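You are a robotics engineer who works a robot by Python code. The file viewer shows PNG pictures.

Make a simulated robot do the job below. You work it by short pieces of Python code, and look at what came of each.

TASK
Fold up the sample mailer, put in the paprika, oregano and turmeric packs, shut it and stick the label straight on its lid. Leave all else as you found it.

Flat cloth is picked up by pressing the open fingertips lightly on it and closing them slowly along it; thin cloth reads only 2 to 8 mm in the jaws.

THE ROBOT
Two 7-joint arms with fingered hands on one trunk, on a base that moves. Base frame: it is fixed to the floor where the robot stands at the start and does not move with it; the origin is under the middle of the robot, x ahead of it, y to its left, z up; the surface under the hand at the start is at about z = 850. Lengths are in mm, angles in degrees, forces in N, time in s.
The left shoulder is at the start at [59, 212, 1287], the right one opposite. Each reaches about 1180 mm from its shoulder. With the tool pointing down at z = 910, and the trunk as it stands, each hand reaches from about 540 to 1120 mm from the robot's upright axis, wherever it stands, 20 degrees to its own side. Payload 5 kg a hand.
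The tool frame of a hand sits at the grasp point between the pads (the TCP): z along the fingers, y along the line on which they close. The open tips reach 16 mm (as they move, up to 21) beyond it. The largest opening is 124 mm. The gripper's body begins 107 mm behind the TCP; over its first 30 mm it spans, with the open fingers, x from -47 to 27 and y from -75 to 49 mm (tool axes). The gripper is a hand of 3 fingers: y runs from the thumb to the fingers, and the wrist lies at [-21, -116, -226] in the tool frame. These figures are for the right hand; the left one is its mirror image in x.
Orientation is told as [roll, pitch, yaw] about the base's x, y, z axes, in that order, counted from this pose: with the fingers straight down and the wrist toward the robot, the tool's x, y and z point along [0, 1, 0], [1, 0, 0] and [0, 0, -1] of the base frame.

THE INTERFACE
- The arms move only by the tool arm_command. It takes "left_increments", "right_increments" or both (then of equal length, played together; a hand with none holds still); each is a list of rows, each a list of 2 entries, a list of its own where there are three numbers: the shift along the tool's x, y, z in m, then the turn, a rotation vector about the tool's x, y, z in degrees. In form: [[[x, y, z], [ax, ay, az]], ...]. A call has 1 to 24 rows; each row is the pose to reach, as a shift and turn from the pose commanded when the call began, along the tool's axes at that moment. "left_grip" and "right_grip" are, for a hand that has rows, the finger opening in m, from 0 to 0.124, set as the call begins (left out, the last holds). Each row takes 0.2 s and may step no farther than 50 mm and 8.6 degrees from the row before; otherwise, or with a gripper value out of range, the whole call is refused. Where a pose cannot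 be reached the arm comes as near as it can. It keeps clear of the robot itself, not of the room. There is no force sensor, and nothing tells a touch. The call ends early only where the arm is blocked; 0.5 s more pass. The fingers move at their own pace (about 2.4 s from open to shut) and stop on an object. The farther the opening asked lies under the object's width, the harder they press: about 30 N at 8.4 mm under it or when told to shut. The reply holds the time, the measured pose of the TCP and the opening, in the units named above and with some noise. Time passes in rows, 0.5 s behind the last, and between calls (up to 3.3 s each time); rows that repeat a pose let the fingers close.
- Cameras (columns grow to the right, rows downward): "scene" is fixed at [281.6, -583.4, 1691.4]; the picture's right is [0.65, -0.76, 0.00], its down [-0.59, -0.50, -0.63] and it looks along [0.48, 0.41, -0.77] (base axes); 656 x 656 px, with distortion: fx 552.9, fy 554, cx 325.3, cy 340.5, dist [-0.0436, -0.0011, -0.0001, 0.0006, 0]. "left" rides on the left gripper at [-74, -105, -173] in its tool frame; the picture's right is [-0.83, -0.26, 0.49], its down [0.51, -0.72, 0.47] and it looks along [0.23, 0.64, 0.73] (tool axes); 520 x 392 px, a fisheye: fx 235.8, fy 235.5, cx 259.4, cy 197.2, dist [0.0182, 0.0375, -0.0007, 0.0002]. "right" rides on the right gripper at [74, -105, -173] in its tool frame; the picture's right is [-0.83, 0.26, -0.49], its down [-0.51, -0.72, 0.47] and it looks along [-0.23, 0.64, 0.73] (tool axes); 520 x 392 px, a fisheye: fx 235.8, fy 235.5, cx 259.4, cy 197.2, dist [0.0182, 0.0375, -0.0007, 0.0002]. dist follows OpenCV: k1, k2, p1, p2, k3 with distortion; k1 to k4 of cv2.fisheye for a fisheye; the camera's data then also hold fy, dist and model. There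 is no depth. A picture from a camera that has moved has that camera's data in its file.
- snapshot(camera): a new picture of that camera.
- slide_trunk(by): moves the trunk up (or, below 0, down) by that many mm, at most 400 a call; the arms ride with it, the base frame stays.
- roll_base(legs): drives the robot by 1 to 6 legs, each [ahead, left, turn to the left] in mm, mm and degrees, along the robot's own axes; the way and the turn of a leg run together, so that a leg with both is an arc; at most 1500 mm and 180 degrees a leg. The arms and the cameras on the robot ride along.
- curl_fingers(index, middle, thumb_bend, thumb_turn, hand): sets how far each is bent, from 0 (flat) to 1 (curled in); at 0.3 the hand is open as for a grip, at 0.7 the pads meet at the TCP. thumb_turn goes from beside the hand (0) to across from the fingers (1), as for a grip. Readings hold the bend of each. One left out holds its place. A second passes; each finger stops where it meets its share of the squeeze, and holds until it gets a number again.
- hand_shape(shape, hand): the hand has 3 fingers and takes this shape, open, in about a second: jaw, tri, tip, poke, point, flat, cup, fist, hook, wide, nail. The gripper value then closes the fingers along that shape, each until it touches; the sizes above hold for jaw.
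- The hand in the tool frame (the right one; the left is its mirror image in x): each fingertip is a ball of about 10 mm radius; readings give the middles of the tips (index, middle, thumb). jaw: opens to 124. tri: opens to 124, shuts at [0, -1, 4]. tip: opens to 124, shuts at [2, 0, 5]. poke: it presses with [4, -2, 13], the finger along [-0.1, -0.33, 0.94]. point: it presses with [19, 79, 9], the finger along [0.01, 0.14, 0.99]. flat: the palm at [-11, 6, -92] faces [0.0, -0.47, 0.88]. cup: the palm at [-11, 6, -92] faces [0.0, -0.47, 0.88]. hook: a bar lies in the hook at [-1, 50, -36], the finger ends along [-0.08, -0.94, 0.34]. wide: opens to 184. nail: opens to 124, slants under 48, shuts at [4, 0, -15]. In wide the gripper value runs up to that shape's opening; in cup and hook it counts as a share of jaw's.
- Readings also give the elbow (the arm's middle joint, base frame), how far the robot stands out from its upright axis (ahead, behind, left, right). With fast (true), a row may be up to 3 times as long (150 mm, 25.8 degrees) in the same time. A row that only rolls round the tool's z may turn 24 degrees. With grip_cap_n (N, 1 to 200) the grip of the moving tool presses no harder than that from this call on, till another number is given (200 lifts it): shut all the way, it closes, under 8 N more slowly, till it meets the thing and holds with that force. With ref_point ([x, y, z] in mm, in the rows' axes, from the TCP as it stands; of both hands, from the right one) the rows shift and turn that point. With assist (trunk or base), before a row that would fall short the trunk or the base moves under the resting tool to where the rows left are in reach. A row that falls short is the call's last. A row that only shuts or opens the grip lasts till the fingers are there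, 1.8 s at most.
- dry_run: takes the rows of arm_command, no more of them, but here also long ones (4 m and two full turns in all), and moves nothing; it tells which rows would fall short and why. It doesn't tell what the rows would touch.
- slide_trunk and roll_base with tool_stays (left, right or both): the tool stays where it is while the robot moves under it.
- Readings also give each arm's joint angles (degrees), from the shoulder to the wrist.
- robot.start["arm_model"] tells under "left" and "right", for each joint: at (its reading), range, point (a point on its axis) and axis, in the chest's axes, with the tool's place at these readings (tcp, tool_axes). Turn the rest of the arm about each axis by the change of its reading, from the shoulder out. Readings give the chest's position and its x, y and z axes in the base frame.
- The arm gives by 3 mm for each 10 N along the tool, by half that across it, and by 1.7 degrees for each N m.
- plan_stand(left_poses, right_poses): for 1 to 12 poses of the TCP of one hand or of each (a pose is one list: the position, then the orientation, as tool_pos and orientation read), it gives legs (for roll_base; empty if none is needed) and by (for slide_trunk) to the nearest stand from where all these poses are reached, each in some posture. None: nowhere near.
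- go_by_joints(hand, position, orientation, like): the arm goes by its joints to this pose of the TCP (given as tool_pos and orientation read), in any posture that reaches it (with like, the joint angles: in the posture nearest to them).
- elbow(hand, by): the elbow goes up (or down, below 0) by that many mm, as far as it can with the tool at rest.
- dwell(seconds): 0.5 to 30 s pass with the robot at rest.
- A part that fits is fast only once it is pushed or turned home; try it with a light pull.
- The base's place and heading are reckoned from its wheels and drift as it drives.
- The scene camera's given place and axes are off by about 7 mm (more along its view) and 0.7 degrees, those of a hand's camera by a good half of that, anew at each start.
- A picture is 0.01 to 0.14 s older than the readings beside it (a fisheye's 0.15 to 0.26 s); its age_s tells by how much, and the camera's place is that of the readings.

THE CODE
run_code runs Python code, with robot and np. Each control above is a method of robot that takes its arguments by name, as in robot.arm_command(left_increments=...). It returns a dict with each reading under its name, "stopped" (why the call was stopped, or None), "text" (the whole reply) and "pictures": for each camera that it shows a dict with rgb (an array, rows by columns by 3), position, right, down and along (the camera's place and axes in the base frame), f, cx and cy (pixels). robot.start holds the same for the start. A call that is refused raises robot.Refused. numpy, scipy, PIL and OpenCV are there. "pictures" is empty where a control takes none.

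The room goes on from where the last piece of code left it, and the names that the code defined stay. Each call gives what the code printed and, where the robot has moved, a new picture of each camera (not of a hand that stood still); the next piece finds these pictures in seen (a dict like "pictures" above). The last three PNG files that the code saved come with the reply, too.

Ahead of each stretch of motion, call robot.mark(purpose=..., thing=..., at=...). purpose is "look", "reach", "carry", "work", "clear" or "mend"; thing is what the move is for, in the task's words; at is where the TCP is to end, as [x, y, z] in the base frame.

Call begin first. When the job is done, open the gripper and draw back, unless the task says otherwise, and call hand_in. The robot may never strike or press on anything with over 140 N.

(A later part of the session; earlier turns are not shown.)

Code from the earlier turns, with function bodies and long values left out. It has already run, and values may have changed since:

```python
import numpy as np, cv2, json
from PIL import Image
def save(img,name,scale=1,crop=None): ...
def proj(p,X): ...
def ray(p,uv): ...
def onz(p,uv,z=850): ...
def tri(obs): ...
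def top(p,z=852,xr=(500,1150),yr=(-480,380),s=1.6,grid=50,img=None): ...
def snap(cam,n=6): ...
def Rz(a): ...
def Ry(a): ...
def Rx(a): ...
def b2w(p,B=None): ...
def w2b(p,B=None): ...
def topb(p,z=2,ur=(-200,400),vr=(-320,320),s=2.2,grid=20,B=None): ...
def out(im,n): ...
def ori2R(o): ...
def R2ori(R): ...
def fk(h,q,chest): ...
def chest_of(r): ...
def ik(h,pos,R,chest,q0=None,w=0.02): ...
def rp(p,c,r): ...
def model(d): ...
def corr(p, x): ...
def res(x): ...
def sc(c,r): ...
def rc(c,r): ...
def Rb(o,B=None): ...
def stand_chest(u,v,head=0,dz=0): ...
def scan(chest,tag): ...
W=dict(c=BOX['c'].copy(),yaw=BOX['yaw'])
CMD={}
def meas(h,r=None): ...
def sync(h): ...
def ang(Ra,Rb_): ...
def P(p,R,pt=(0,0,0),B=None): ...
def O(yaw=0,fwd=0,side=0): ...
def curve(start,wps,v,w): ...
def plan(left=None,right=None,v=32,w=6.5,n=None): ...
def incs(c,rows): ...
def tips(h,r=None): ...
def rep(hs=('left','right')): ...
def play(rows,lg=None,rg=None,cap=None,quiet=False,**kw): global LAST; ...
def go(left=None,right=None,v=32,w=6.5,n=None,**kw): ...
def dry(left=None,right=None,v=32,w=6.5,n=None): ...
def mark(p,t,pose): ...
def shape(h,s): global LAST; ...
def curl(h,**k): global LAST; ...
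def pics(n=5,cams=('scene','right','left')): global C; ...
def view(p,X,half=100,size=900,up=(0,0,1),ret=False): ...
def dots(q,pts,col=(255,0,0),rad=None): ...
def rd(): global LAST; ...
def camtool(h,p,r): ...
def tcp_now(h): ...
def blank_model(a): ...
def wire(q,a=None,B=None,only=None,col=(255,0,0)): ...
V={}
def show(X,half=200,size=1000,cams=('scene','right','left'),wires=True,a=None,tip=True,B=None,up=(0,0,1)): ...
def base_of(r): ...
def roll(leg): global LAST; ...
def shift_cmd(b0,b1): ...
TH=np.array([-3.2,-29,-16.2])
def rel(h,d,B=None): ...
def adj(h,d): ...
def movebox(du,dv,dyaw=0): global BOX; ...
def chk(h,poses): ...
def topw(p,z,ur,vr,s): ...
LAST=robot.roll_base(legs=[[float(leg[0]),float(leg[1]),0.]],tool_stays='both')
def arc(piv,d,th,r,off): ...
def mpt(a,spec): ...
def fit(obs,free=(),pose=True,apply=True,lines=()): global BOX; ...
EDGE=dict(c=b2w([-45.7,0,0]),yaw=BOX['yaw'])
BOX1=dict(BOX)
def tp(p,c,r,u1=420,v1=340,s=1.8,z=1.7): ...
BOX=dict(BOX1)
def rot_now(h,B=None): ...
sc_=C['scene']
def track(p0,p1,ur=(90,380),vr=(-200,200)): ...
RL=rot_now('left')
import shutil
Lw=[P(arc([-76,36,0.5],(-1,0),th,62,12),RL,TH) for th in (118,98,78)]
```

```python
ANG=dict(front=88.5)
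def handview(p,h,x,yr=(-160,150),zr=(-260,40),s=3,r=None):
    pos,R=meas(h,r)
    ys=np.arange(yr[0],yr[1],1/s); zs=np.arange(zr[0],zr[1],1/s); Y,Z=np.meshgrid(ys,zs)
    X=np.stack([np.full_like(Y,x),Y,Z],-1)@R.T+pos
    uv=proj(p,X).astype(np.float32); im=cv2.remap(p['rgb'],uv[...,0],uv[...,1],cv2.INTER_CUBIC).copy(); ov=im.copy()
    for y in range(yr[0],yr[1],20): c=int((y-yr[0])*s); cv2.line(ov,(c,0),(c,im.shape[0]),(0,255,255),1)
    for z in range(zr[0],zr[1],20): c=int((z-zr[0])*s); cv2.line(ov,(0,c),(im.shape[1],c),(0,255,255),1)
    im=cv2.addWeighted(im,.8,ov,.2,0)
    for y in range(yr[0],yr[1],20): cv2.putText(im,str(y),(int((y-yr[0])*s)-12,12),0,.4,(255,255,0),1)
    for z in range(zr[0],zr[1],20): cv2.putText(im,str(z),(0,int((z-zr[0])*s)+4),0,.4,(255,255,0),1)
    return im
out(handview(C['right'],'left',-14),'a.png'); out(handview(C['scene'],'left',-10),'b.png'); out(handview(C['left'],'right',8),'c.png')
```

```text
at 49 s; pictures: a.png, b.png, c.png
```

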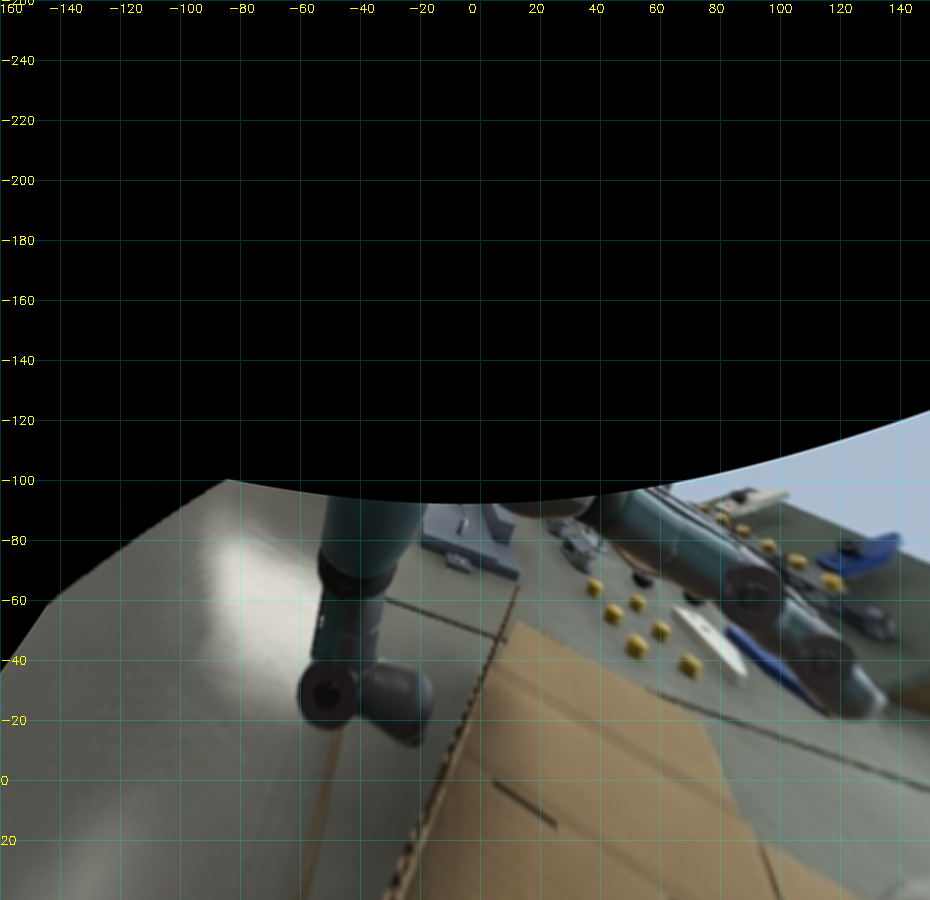

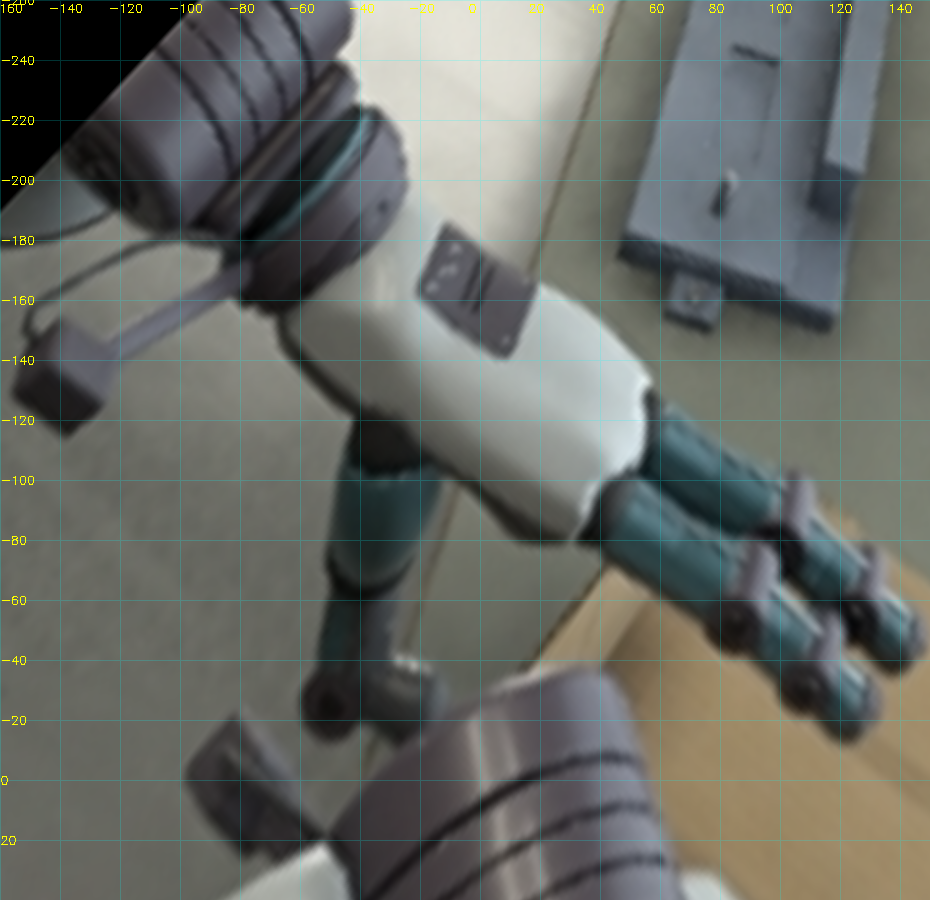

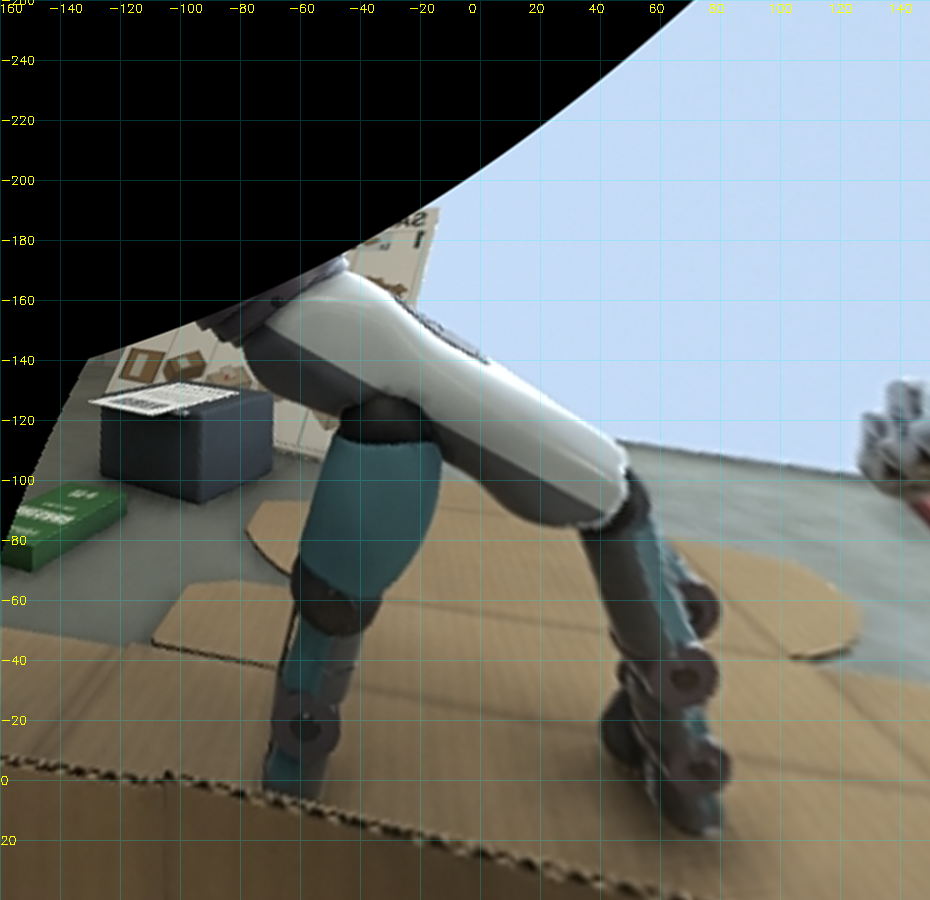

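```python
def seg(a,b,r0,r1=None,n=None):
    a=np.array(a,float);b=np.array(b,float); r1=r0 if r1 is None else r1
    n=n or max(2,int(np.linalg.norm(b-a)/7)+1); t=np.linspace(0,1,n)[:,None]
    return np.hstack([a+(b-a)*t,r0+(r1-r0)*t])
def jaw_tips(h,w):
    s=1 if h=='right' else -1; y=w/2+10
    return np.array([[8.5*s,y,5],[-15.5*s,y,5],[0,-y,4 if w<100 else 2.5]])
def spheres(h,T):
    """named sphere sets in the tool frame; T: the three tips"""
    s=1 if h=='right' else -1; T=np.array(T,float); D={}
    for nm,t,m,l1,l2 in (('index',T[0],[13*s,38,-92],61,43),('middle',T[1],[-17*s,42,-98],63,47)):
        m=np.array(m,float); d=t-m; L=np.linalg.norm(d); e=d/L; nrm=np.array([0,e[2],-e[1]]); nrm/=np.linalg.norm(nrm)
        a=min((l1*l1-l2*l2+L*L)/(2*L),l1); hh=np.sqrt(max(l1*l1-a*a,0)); pip=m+e*a+nrm*hh
        dip=pip+(t-pip)*0.62+nrm*min(hh*0.35,6)
        D[nm]=np.vstack([seg(m,pip,11.5),seg(pip,dip,11),seg(dip,t,10.5,9.5)[:-1]]); D[nm+'_tip']=np.r_[t,10][None]
    t=T[2]; b=np.array([4*s,-30,-112.])
    if t[2]<-10 and t[1]>-45: mcp=np.array([t[0],-43,-66.]); ip=np.array([t[0],t[1]-24,-26.])
    else: mcp=b+(t-b)*0.46+[0,-5,0]; ip=b+(t-b)*0.82+[0,-3-5*(1+t[1]/72),0]
    D['thumb']=np.vstack([seg(b,b+(mcp-b)*.6,17,18),seg(b+(mcp-b)*.6,mcp,18,14),seg(mcp,ip,12,11),seg(ip,t,10.5,10)[:-1]]); D['thumb_tip']=np.r_[t,10][None]
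    D['palm']=np.vstack([seg([x*s,30,-100],[x*s,-52,-152],16,22) for x in (14,-3,-20)])
    D['wrist']=np.vstack([seg([-19*s,-72,-168],[-21*s,-95,-198],37),seg([-21*s,-116,-226],[-21*s,-116,-226],60)])
    D['cam']=np.vstack([seg([74*s,-105,-173],[80*s,-110,-185],22),seg([74*s,-105,-173],[10*s,-85,-185],6)])
    return D
def hand_pts(h,pose,T,q=None):
    D={k:np.hstack([v[:,:3]@pose[1].T+pose[0],v[:,3:]]) for k,v in spheres(h,T).items()}
    if q is not None:
        pts=fk(h,q,chest_of(LAST))[2]; e,w_=pts[3],pts[5]; d=w_-e
        D['forearm']=np.vstack([seg(e,e+d*.4,80,45,8),seg(e+d*.45,e+d*.68,72,72,5),seg(e+d*.78,w_,48,48,4)])
    return D
def d_poly(Pt,pl):
    n=np.cross(pl[1]-pl[0],pl[2]-pl[1]); n/=np.linalg.norm(n); hgt=(Pt-pl[0])@n; Q=Pt-np.outer(hgt,n)
    A=pl;B_=np.roll(pl,-1,0); ins=np.ones(len(Pt),bool); de=np.full(len(Pt),1e9)
    for a,b in zip(A,B_):
        e=b-a; ins&=np.cross(e,Q-a)@n>=0
        t=np.clip((Pt-a)@e/(e@e),0,1); de=np.minimum(de,np.linalg.norm(Pt-a-np.outer(t,e),axis=1))
    return np.where(ins,np.abs(hgt),de)-1.4
def d_box(Pt,B,lo,hi):
    p=w2b(Pt,B); d=np.maximum(np.array(lo)-p,p-np.array(hi)); return np.linalg.norm(np.maximum(d,0),axis=1)+np.minimum(d.max(1),0)
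OBST={'table':(EDGE,[0,-1500,-60],[640,1500,-1]),'dispenser':(W,[32,-434,0],[146,-308,72]),'label':(W,[0,-412,68],[40,-328,74]),'oregano':(W,[-122,-396,0],[-8,-315,18]),
 'studs':(W,[48,284,0],[125,410,17]),'parts':(W,[150,293,0],[270,420,16]),'plate':(W,[-142,342,0],[-30,700,30]),'shelf':(BOX1,[-1200,-1000,-850],[-199,-543,1100])}
BOARD=b2w([[192,-235,0],[207,-656,0],[355,-651,262],[340,-230,262]],W)
def clear(h,pose,T,a=None,B=None,q=None,lim=12,skip=()):
    D=hand_pts(h,pose,T,q); res=[]
    M={k:b2w(v,B) for k,v in blank_model(ANG if a is None else a).items() if not k.startswith('slot')} if a is not False else {}
    M['board']=BOARD
    for k,v in D.items():
        for nm,pl in M.items():
            d=(d_poly(v[:,:3],pl)-v[:,3]).min()
            if d<lim and nm not in skip: res.append((round(d),k,nm))
        for nm,(Bo,lo,hi) in OBST.items():
            d=(d_box(v[:,:3],Bo,lo,hi)-v[:,3]).min()
            if d<lim and nm not in skip: res.append((round(d),k,nm))
    return sorted(res)
def handhand(pl,Tl,pr,Tr,ql=None,qr=None):
    A=hand_pts('left',pl,Tl,ql);B_=hand_pts('right',pr,Tr,qr); best=(1e9,)
    for k,a in A.items():
        for m,b in B_.items():
            d=(np.linalg.norm(a[:,None,:3]-b[None,:,:3],axis=2)-a[:,None,3]-b[None,:,3]).min()
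            if d<best[0]: best=(round(d),k,m)
    return best
def check(rows,Tl=None,Tr=None,a=None,B=None,lim=10,skip=(),every=1,arms=True):
    T={'left':LAST['left_fingertips'] if Tl is None else Tl,'right':LAST['right_fingertips'] if Tr is None else Tr}
    q={h:np.array(LAST[h+'_joint angles']) for h in T}; N=len(next(iter(rows.values())))
    for i in list(range(0,N-1,every))+[N-1]:
        ps={h:rows[h][i] if h in rows else CMD[h] for h in T}; msg=''
        for h in rows:
            if arms:
                q[h],e=ik(h,*ps[h],chest_of(LAST),q[h])
                if e>2: msg+=f' {h} IK {e:.0f} {q[h].round()}'
            c=clear(h,ps[h],T[h],a(i/(N-1)) if callable(a) else a,B,q[h] if arms else None,lim,skip)
            if c: msg+=f' {h[0]}:'+str(c[:4])
        hh=handhand(ps['left'],T['left'],ps['right'],T['right'],q['left'] if arms else None,q['right'] if arms else None)
        if hh[0]<25: msg+=' HH'+str(hh)
        if msg: print(i,msg)
    print(N,'rows checked; q end',{h:q[h].round().tolist() for h in rows})
TI=np.array([-16.2,118.9,-29.7])
p0=w2b(CMD['left'][0]+CMD['left'][1]@TH)
Lw=[P(p0+[-3,10,48],rot_now('left'),TH),P([40,230,125],O(-35,15),TH,BOX1),P([215,200,85],O(-84,6),TI,BOX1),P([226,185,54],O(-90,5),TI,BOX1)+(18,)]
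Rw=[rel('right',[0,0,25])+(7,),P([15,-35,105],O(62,0))+(22,),P([-66,55,108],O(6,0)),P([-76.5,60,85],O(0,0))+(18,),P([-76.5,60,42],O(0,0))+(14,)]
rows=plan(Lw,Rw,w=7.5); check(rows,Tr=jaw_tips('right',60)); dry(Lw,Rw,w=7.5)
```

```text
0  r:[(-11, 'thumb_tip', 'base'), (-10, 'index_tip', 'base'), (-10, 'middle_tip', 'base'), (-9, 'index_tip', 'table')]
1  r:[(-8, 'index_tip', 'base'), (-8, 'middle_tip', 'base'), (-7, 'thumb_tip', 'base'), (-4, 'index_tip', 'table')]
2  r:[(-1, 'index_tip', 'base'), (-1, 'middle_tip', 'base'), (0, 'thumb_tip', 'base'), (3, 'index_tip', 'table')]
3  r:[(9, 'index_tip', 'base'), (9, 'middle_tip', 'base'), (10, 'thumb_tip', 'base')]
18  l:[(9, 'thumb_tip', 'studs')]
19  l:[(1, 'thumb_tip', 'studs'), (3, 'thumb', 'studs')]
20 rows checked; q end {'left': [88.0, 16.0, -36.0, 29.0, 80.0, -90.0, -92.0], 'right': [39.0, -6.0, -26.0, 116.0, -27.0, -106.0, 37.0]}
20 rows: every row is in reach
left fingertips at the last pose, as now bent (base frame): [[866.0, 168.0, 907.0], [891.0, 145.0, 902.0], [929.0, 300.0, 881.0]]
right fingertips at the last pose, as now bent (base frame): [[668.0, 112.0, 888.0], [650.0, 96.0, 890.0], [565.0, 189.0, 886.0]]
at 49 s; pictures: scene
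```

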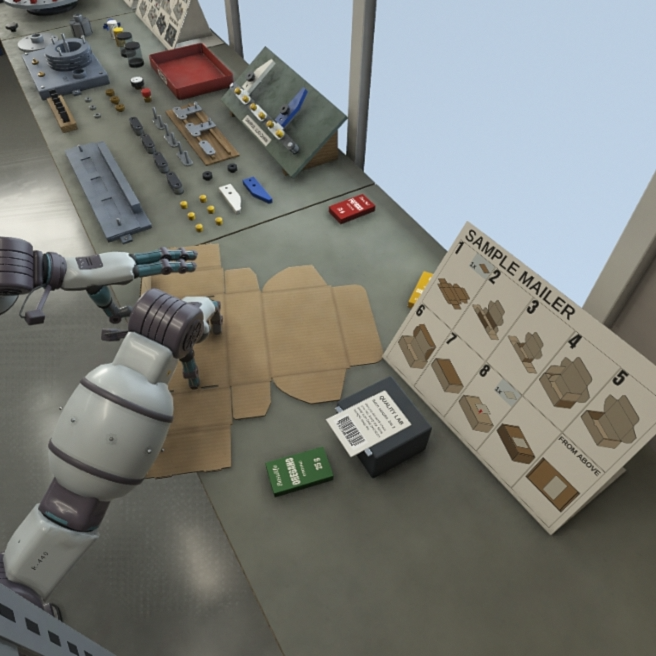

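```python
Lw[-2]=P([215,200,92],O(-84,6),TI,BOX1); Lw[-1]=P([226,185,66],O(-90,5),TI,BOX1)+(18,)
Rw=[rel('right',[0,0,25])+(7,),P([15,-35,105],O(62,0))+(22,),P([-66,55,112],O(6,7)),P([-77,60,88],O(0,8))+(18,),P([-77,60,42],O(0,8))+(14,)]
mark('reach','sample mailer',Rw[-1])
go(Lw,Rw,w=7.5,rg=60)
pics(3); show([-20,30,30],200,900)
```

```text
["left joints allow a turn about the tool's z of: [0.0, -200.0]", "right joints allow a turn about the tool's z of: [50.0, -280.0]"]
left tcp [ 83.2 354.3  27.4] err [ 3.2 -0.5  1.3] aerr 0.7 w 133.7 bend [0.01, 0.0, 0.36, 1.0] 
   tips(box) [[108.2, 239.8, 66.8], [141.8, 239.0, 62.4], [70.3, 381.7, 41.3]] tool [[-16.2, 118.9, -29.7], [15.0, 130.9, -24.4], [-2.7, -28.9, -16.3]] 
   q [89.0, 16.7, -38.8, 30.1, 83.3, -90.1, -90.9] elb [-347.  307.  276.]
right tcp [-73.2  60.9  41.3] err [ 3.8  0.9 -0.7] aerr 1.4 w 57.8 bend [0.51, 0.51, 0.52, 1.0] 
   tips(box) [[-32.4, 68.6, 43.6], [-33.2, 45.8, 42.6], [-113.2, 61.4, 30.8]] tool [[8.1, 40.6, 4.4], [-14.7, 39.8, 5.1], [0.1, -41.2, 3.9]] 
   q [46.0, 9.4, -42.2, 117.8, -20.3, -107.6, 56.7] elb [-311. -325.    9.]
at 54 s; pictures: scene, right, left, a.png, b.png, c.png
```

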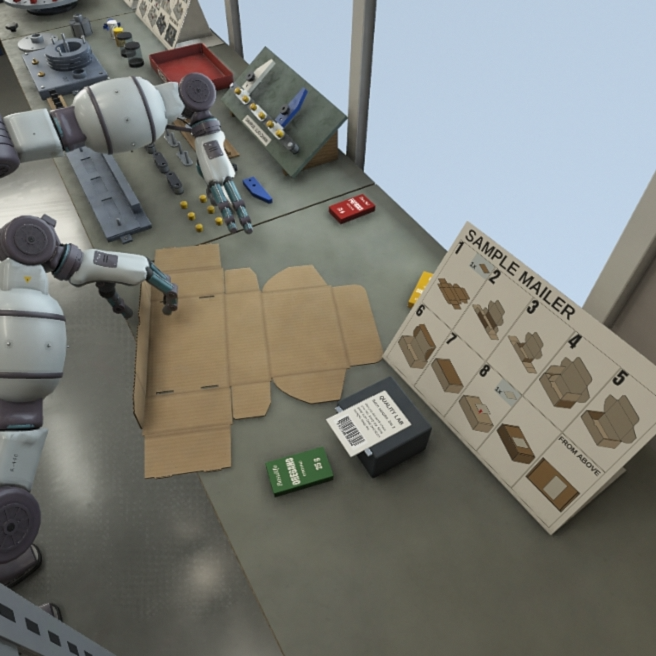

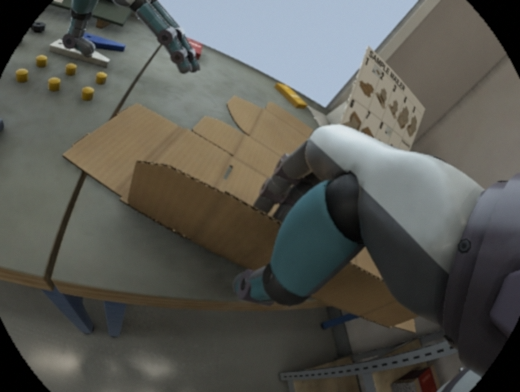

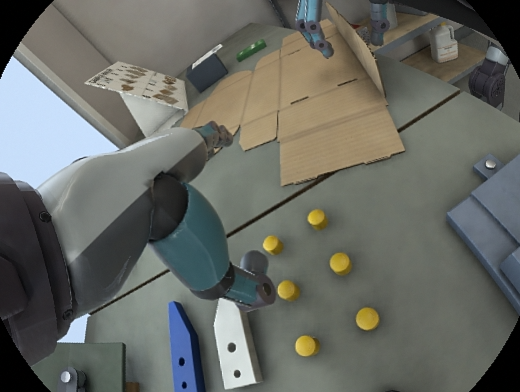

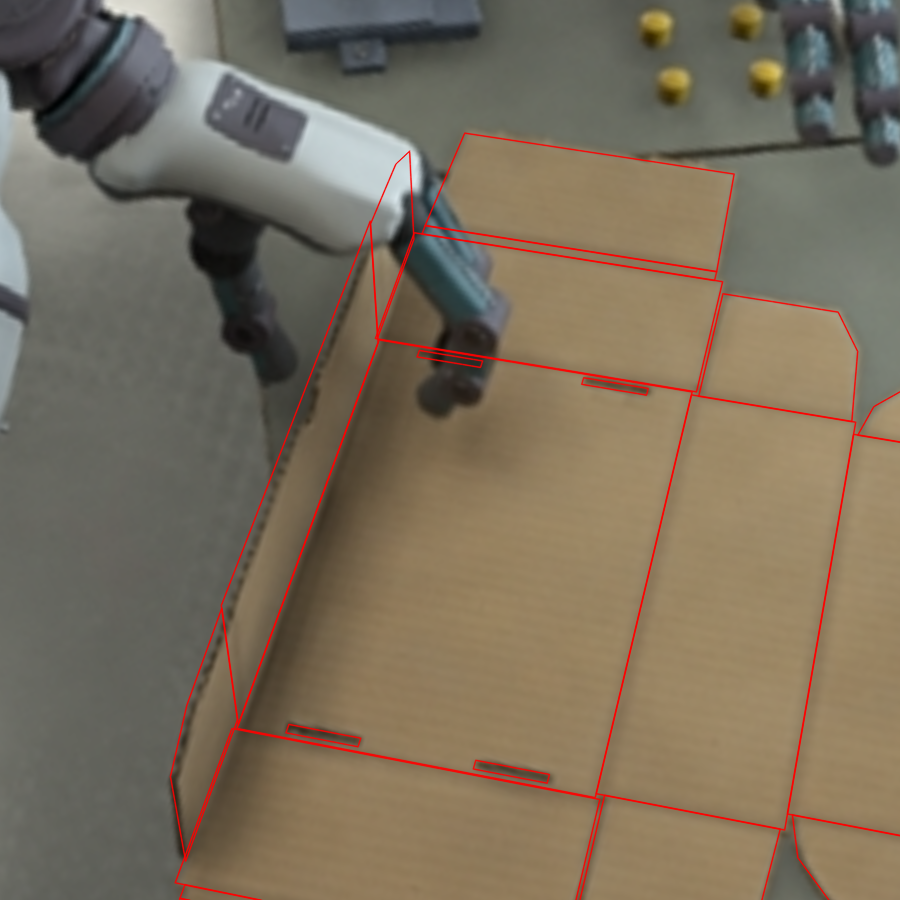

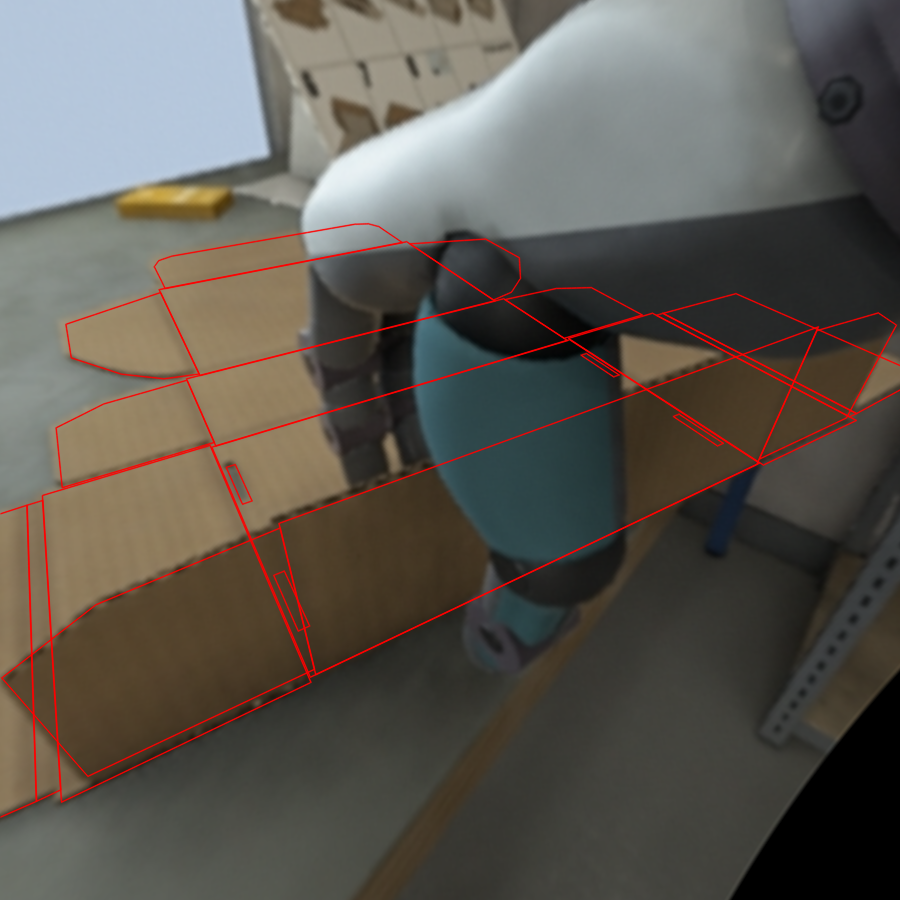

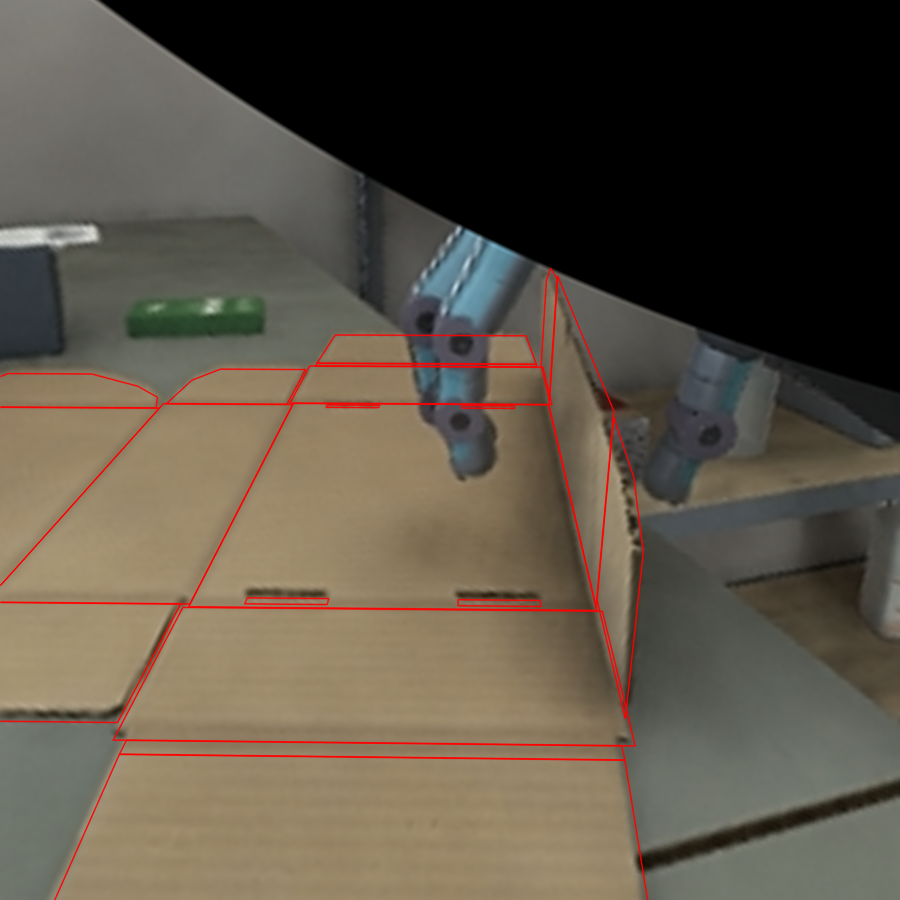

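```python
ANG=dict(front=90)
sync('right'); sync('left')
GP=np.array([0,0,4.5])
G0=P([-76.3,60,37],O(0,8),GP)
g1=w2b(b2w([-76.3,60,37]),BOX1); print(g1)
y0=BOX['yaw']-BOX1['yaw']
def Gp(p,yaw,roll,lean): return P(p,Rz(yaw)@Rx(roll)@O(0,lean),GP,BOX1)
Rw=[Gp(g1+[-16,4,14],y0+1,1,9),Gp([-52,72,88],y0*0.5,7,13),Gp([-76,60,140],0,16,17)]
chk('right',[G0]+Rw); dry(right=[G0]+Rw)
```

```text
[-8.88788531 81.11100621 37.        ]
right e0 [  46.    9.  -42.  118.  -19. -108.   56.] elb [-310. -324.   10.] wr [-223.   39.  249.] cam [-204.  135.  201.]
right e0 [  46.    9.  -43.  121.  -20. -109.   56.] elb [-314. -327.    8.] wr [-243.   30.  260.] cam [-225.  128.  214.]
right e0 [  42.   15.  -41.  132.  -14. -103.   53.] elb [-319. -379.    4.] wr [-267.  -38.  282.] cam [-263.   65.  248.]
right e0 [ 39.  20. -33. 141.  -2. -94.  52.] elb [-324. -429.    6.] wr [-272. -114.  313.] cam [-285.   -7.  297.]
5 rows: every row is in reach
right fingertips at the last pose, as now bent (base frame): [[577.0, 145.0, 1004.0], [569.0, 123.0, 998.0], [503.0, 169.0, 980.0]]
at 54 s; pictures: scene
```

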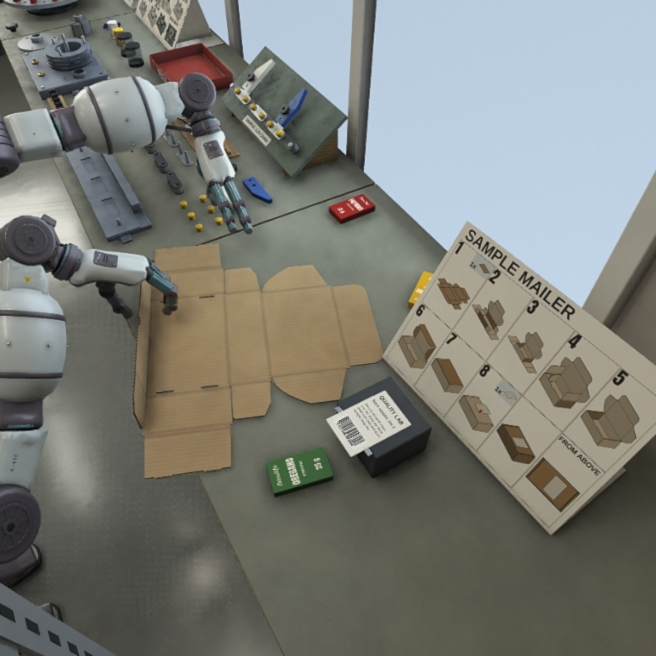

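```python
mark('reach','sample mailer',G0)
go(right=[G0],n=7,rg=0,cap=22)
Rw=[Gp(g1+[-16,4,12],y0+1,1,9),Gp([-45,72,85],y0*0.5,7,11),Gp([-62,62,140],0,16,13)]
mark('carry','sample mailer',Rw[-1])
go(right=Rw,v=14,w=2.6)
pics(3); show([80,40,60],260,1000,wires=False,B=BOX1)
```

```text
["right joints allow a turn about the tool's z of: [50.0, -280.0]"]
right tcp [-77.6  58.5  43.3] err [-0.6 -1.5  1.8] aerr 0.2 w 13.0 bend [0.65, 0.65, 0.67, 1.0] 
   tips(box) [[-60.9, 65.8, 41.0], [-60.2, 42.5, 41.1], [-93.2, 59.0, 37.0]] tool [[7.4, 16.2, 4.7], [-15.9, 16.9, 4.6], [0.5, -16.4, 4.0]] 
   q [45.9, 9.1, -41.9, 118.1, -19.5, -108.3, 56.0] elb [-310. -327.    9.]
["right joints allow a turn about the tool's z of: [60.0, -270.0]"]
right tcp [-118.    21.4  145.7] err [ 1.6 -0.3  1.5] aerr 0.2 w 0.1 bend [0.7, 0.7, 0.7, 1.0] 
   tips(box) [[-111.6, 33.0, 145.7], [-102.6, 12.6, 140.4], [-124.6, 20.6, 141.4]] tool [[8.2, 9.3, 4.5], [-14.7, 10.6, 3.8], [0.4, -7.3, 3.0]] 
   q [41.3, 17.9, -30.8, 138.2, 3.3, -97.0, 49.6] elb [-314. -408.    8.]
at 59 s; pictures: scene, right, a.png, b.png, c.png
```

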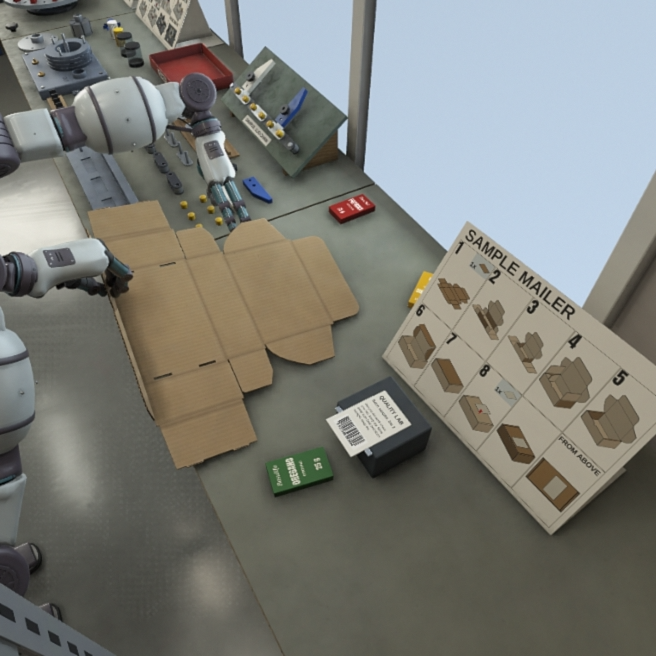

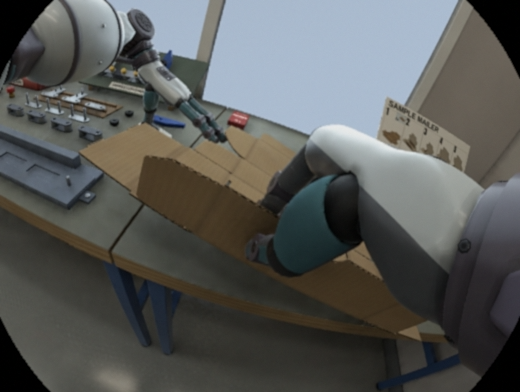

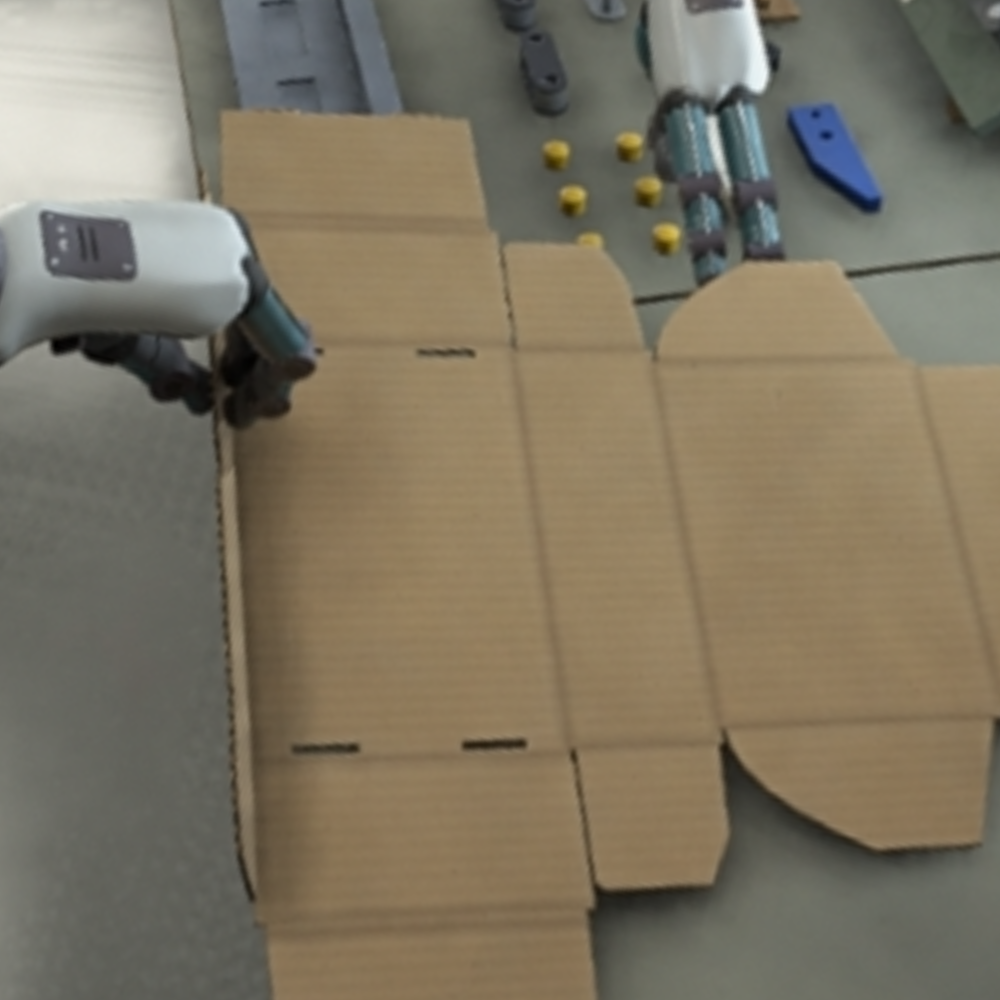

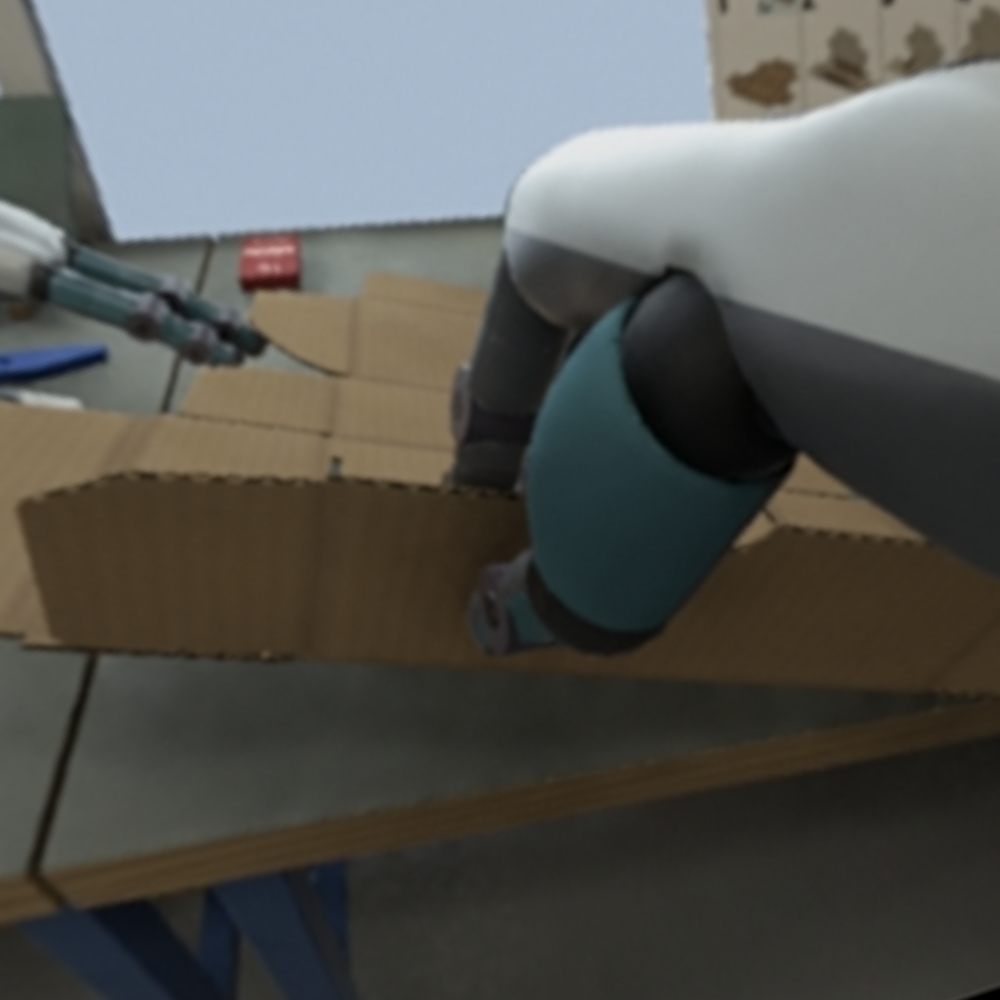

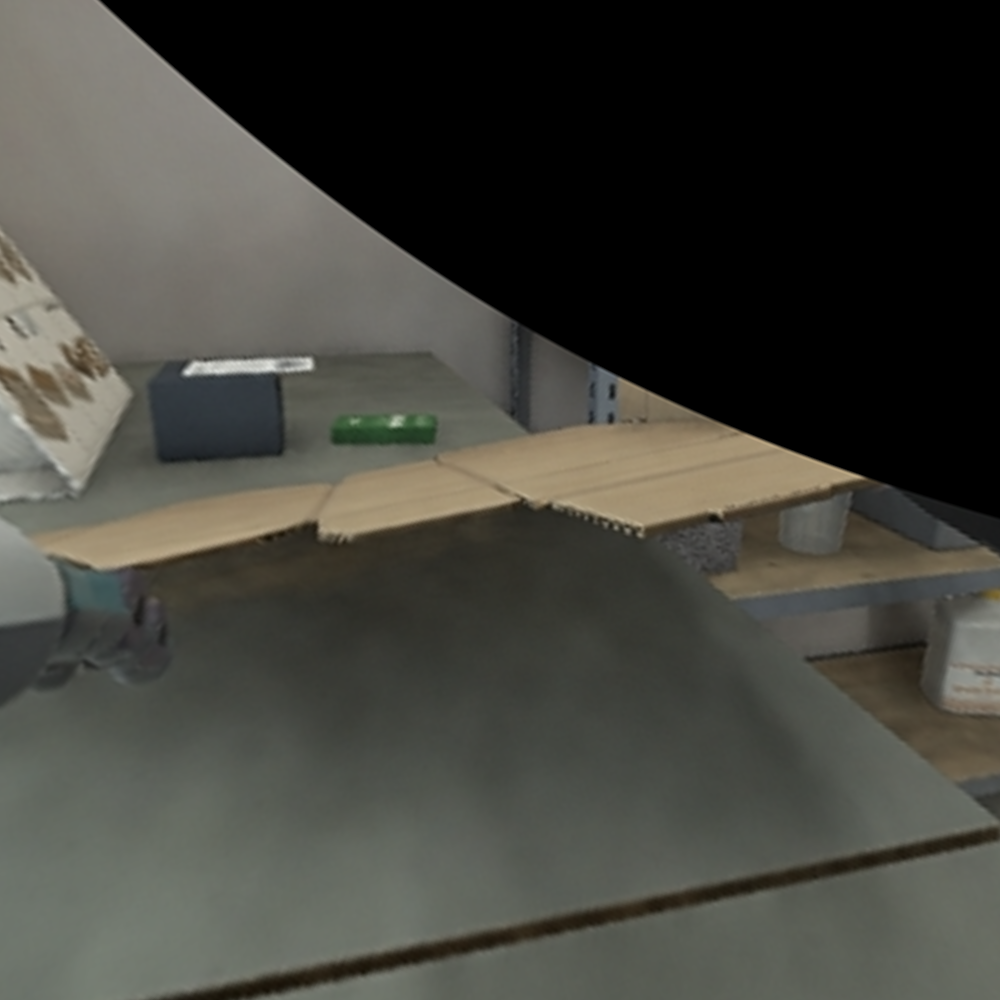

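```python
def T3(obs,B=None): 
    X,e=tri([(V[k],uv) for k,uv in obs]); print(w2b(X,B).round(1),np.round(e,1)); return X
T3([('scene',(835,261)),('right',(256,292))],BOX1)
T3([('scene',(742,262)),('right',(250,328)),('left',(103,571))],BOX1)
T3([('scene',(503,243)),('right',(181,410))],BOX1)
T3([('scene',(469,119)),('left',(646,530))],BOX1)
print(w2b(tips('left'),BOX1).round(0))
```

```text
[300.4 171.9  83.7] [2.5 2.5]
[241.  170.2  90.1] [3.1 2.4 2.4]
[110.8 187.9 111.4] [1.5 1.5]
[107.2 276.1 132. ] [0.6 0.6]
[[228. 182.  67.]
 [259. 170.  62.]
 [243. 328.  42.]]
at 59 s; pictures: none, as the robot has not moved
```

```python
Lw=[P([228,160,56],O(-90,5),TI,BOX1),P([228,124,48],O(-90,4),TI,BOX1)]
mark('reach','sample mailer',Lw[-1])
go(left=Lw,v=14)
Rw=[Gp([-70,61,85],0,8,11),Gp([-76,60,38],0,0,10)]
mark('carry','sample mailer',Rw[-1])
go(right=Rw,v=13,w=2.5)
BOX=dict(BOX1)
pics(3); show([80,40,40],260,1000,a=dict(front=90,back=12))
```

```text
["left joints allow a turn about the tool's z of: [10.0, -210.0]"]
left tcp [102.6 298.6  10.7] err [-0.8 -0.5  0.6] aerr 0.2 w 133.7 bend [0.01, 0.0, 0.36, 1.0] 
   tips(box) [[128.7, 184.0, 48.9], [162.0, 182.8, 46.8], [89.5, 325.7, 24.9]] tool [[-16.2, 118.9, -29.7], [14.5, 131.6, -26.8], [-2.7, -28.9, -16.3]] 
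   q [86.0, 14.6, -38.9, 35.6, 81.3, -86.9, -85.5] elb [-344.  290.  254.]
["right joints allow a turn about the tool's z of: [80.0, -280.0]"]
right tcp [-132.1   16.5   41.5] err [ 0.1  0.5 -0.9] aerr 0.2 w 0.1 bend [0.7, 0.71, 0.7, 1.0] 
   tips(box) [[-125.1, 27.0, 38.5], [-119.3, 5.3, 39.2], [-139.3, 13.8, 37.5]] tool [[7.3, 9.6, 4.7], [-15.1, 7.5, 3.7], [0.0, -8.3, 2.6]] 
   q [39.5, 19.7, -42.1, 131.6, -8.8, -98.3, 46.3] elb [-324. -426.    5.]
at 63 s; pictures: scene, right, left, a.png, b.png, c.png
```

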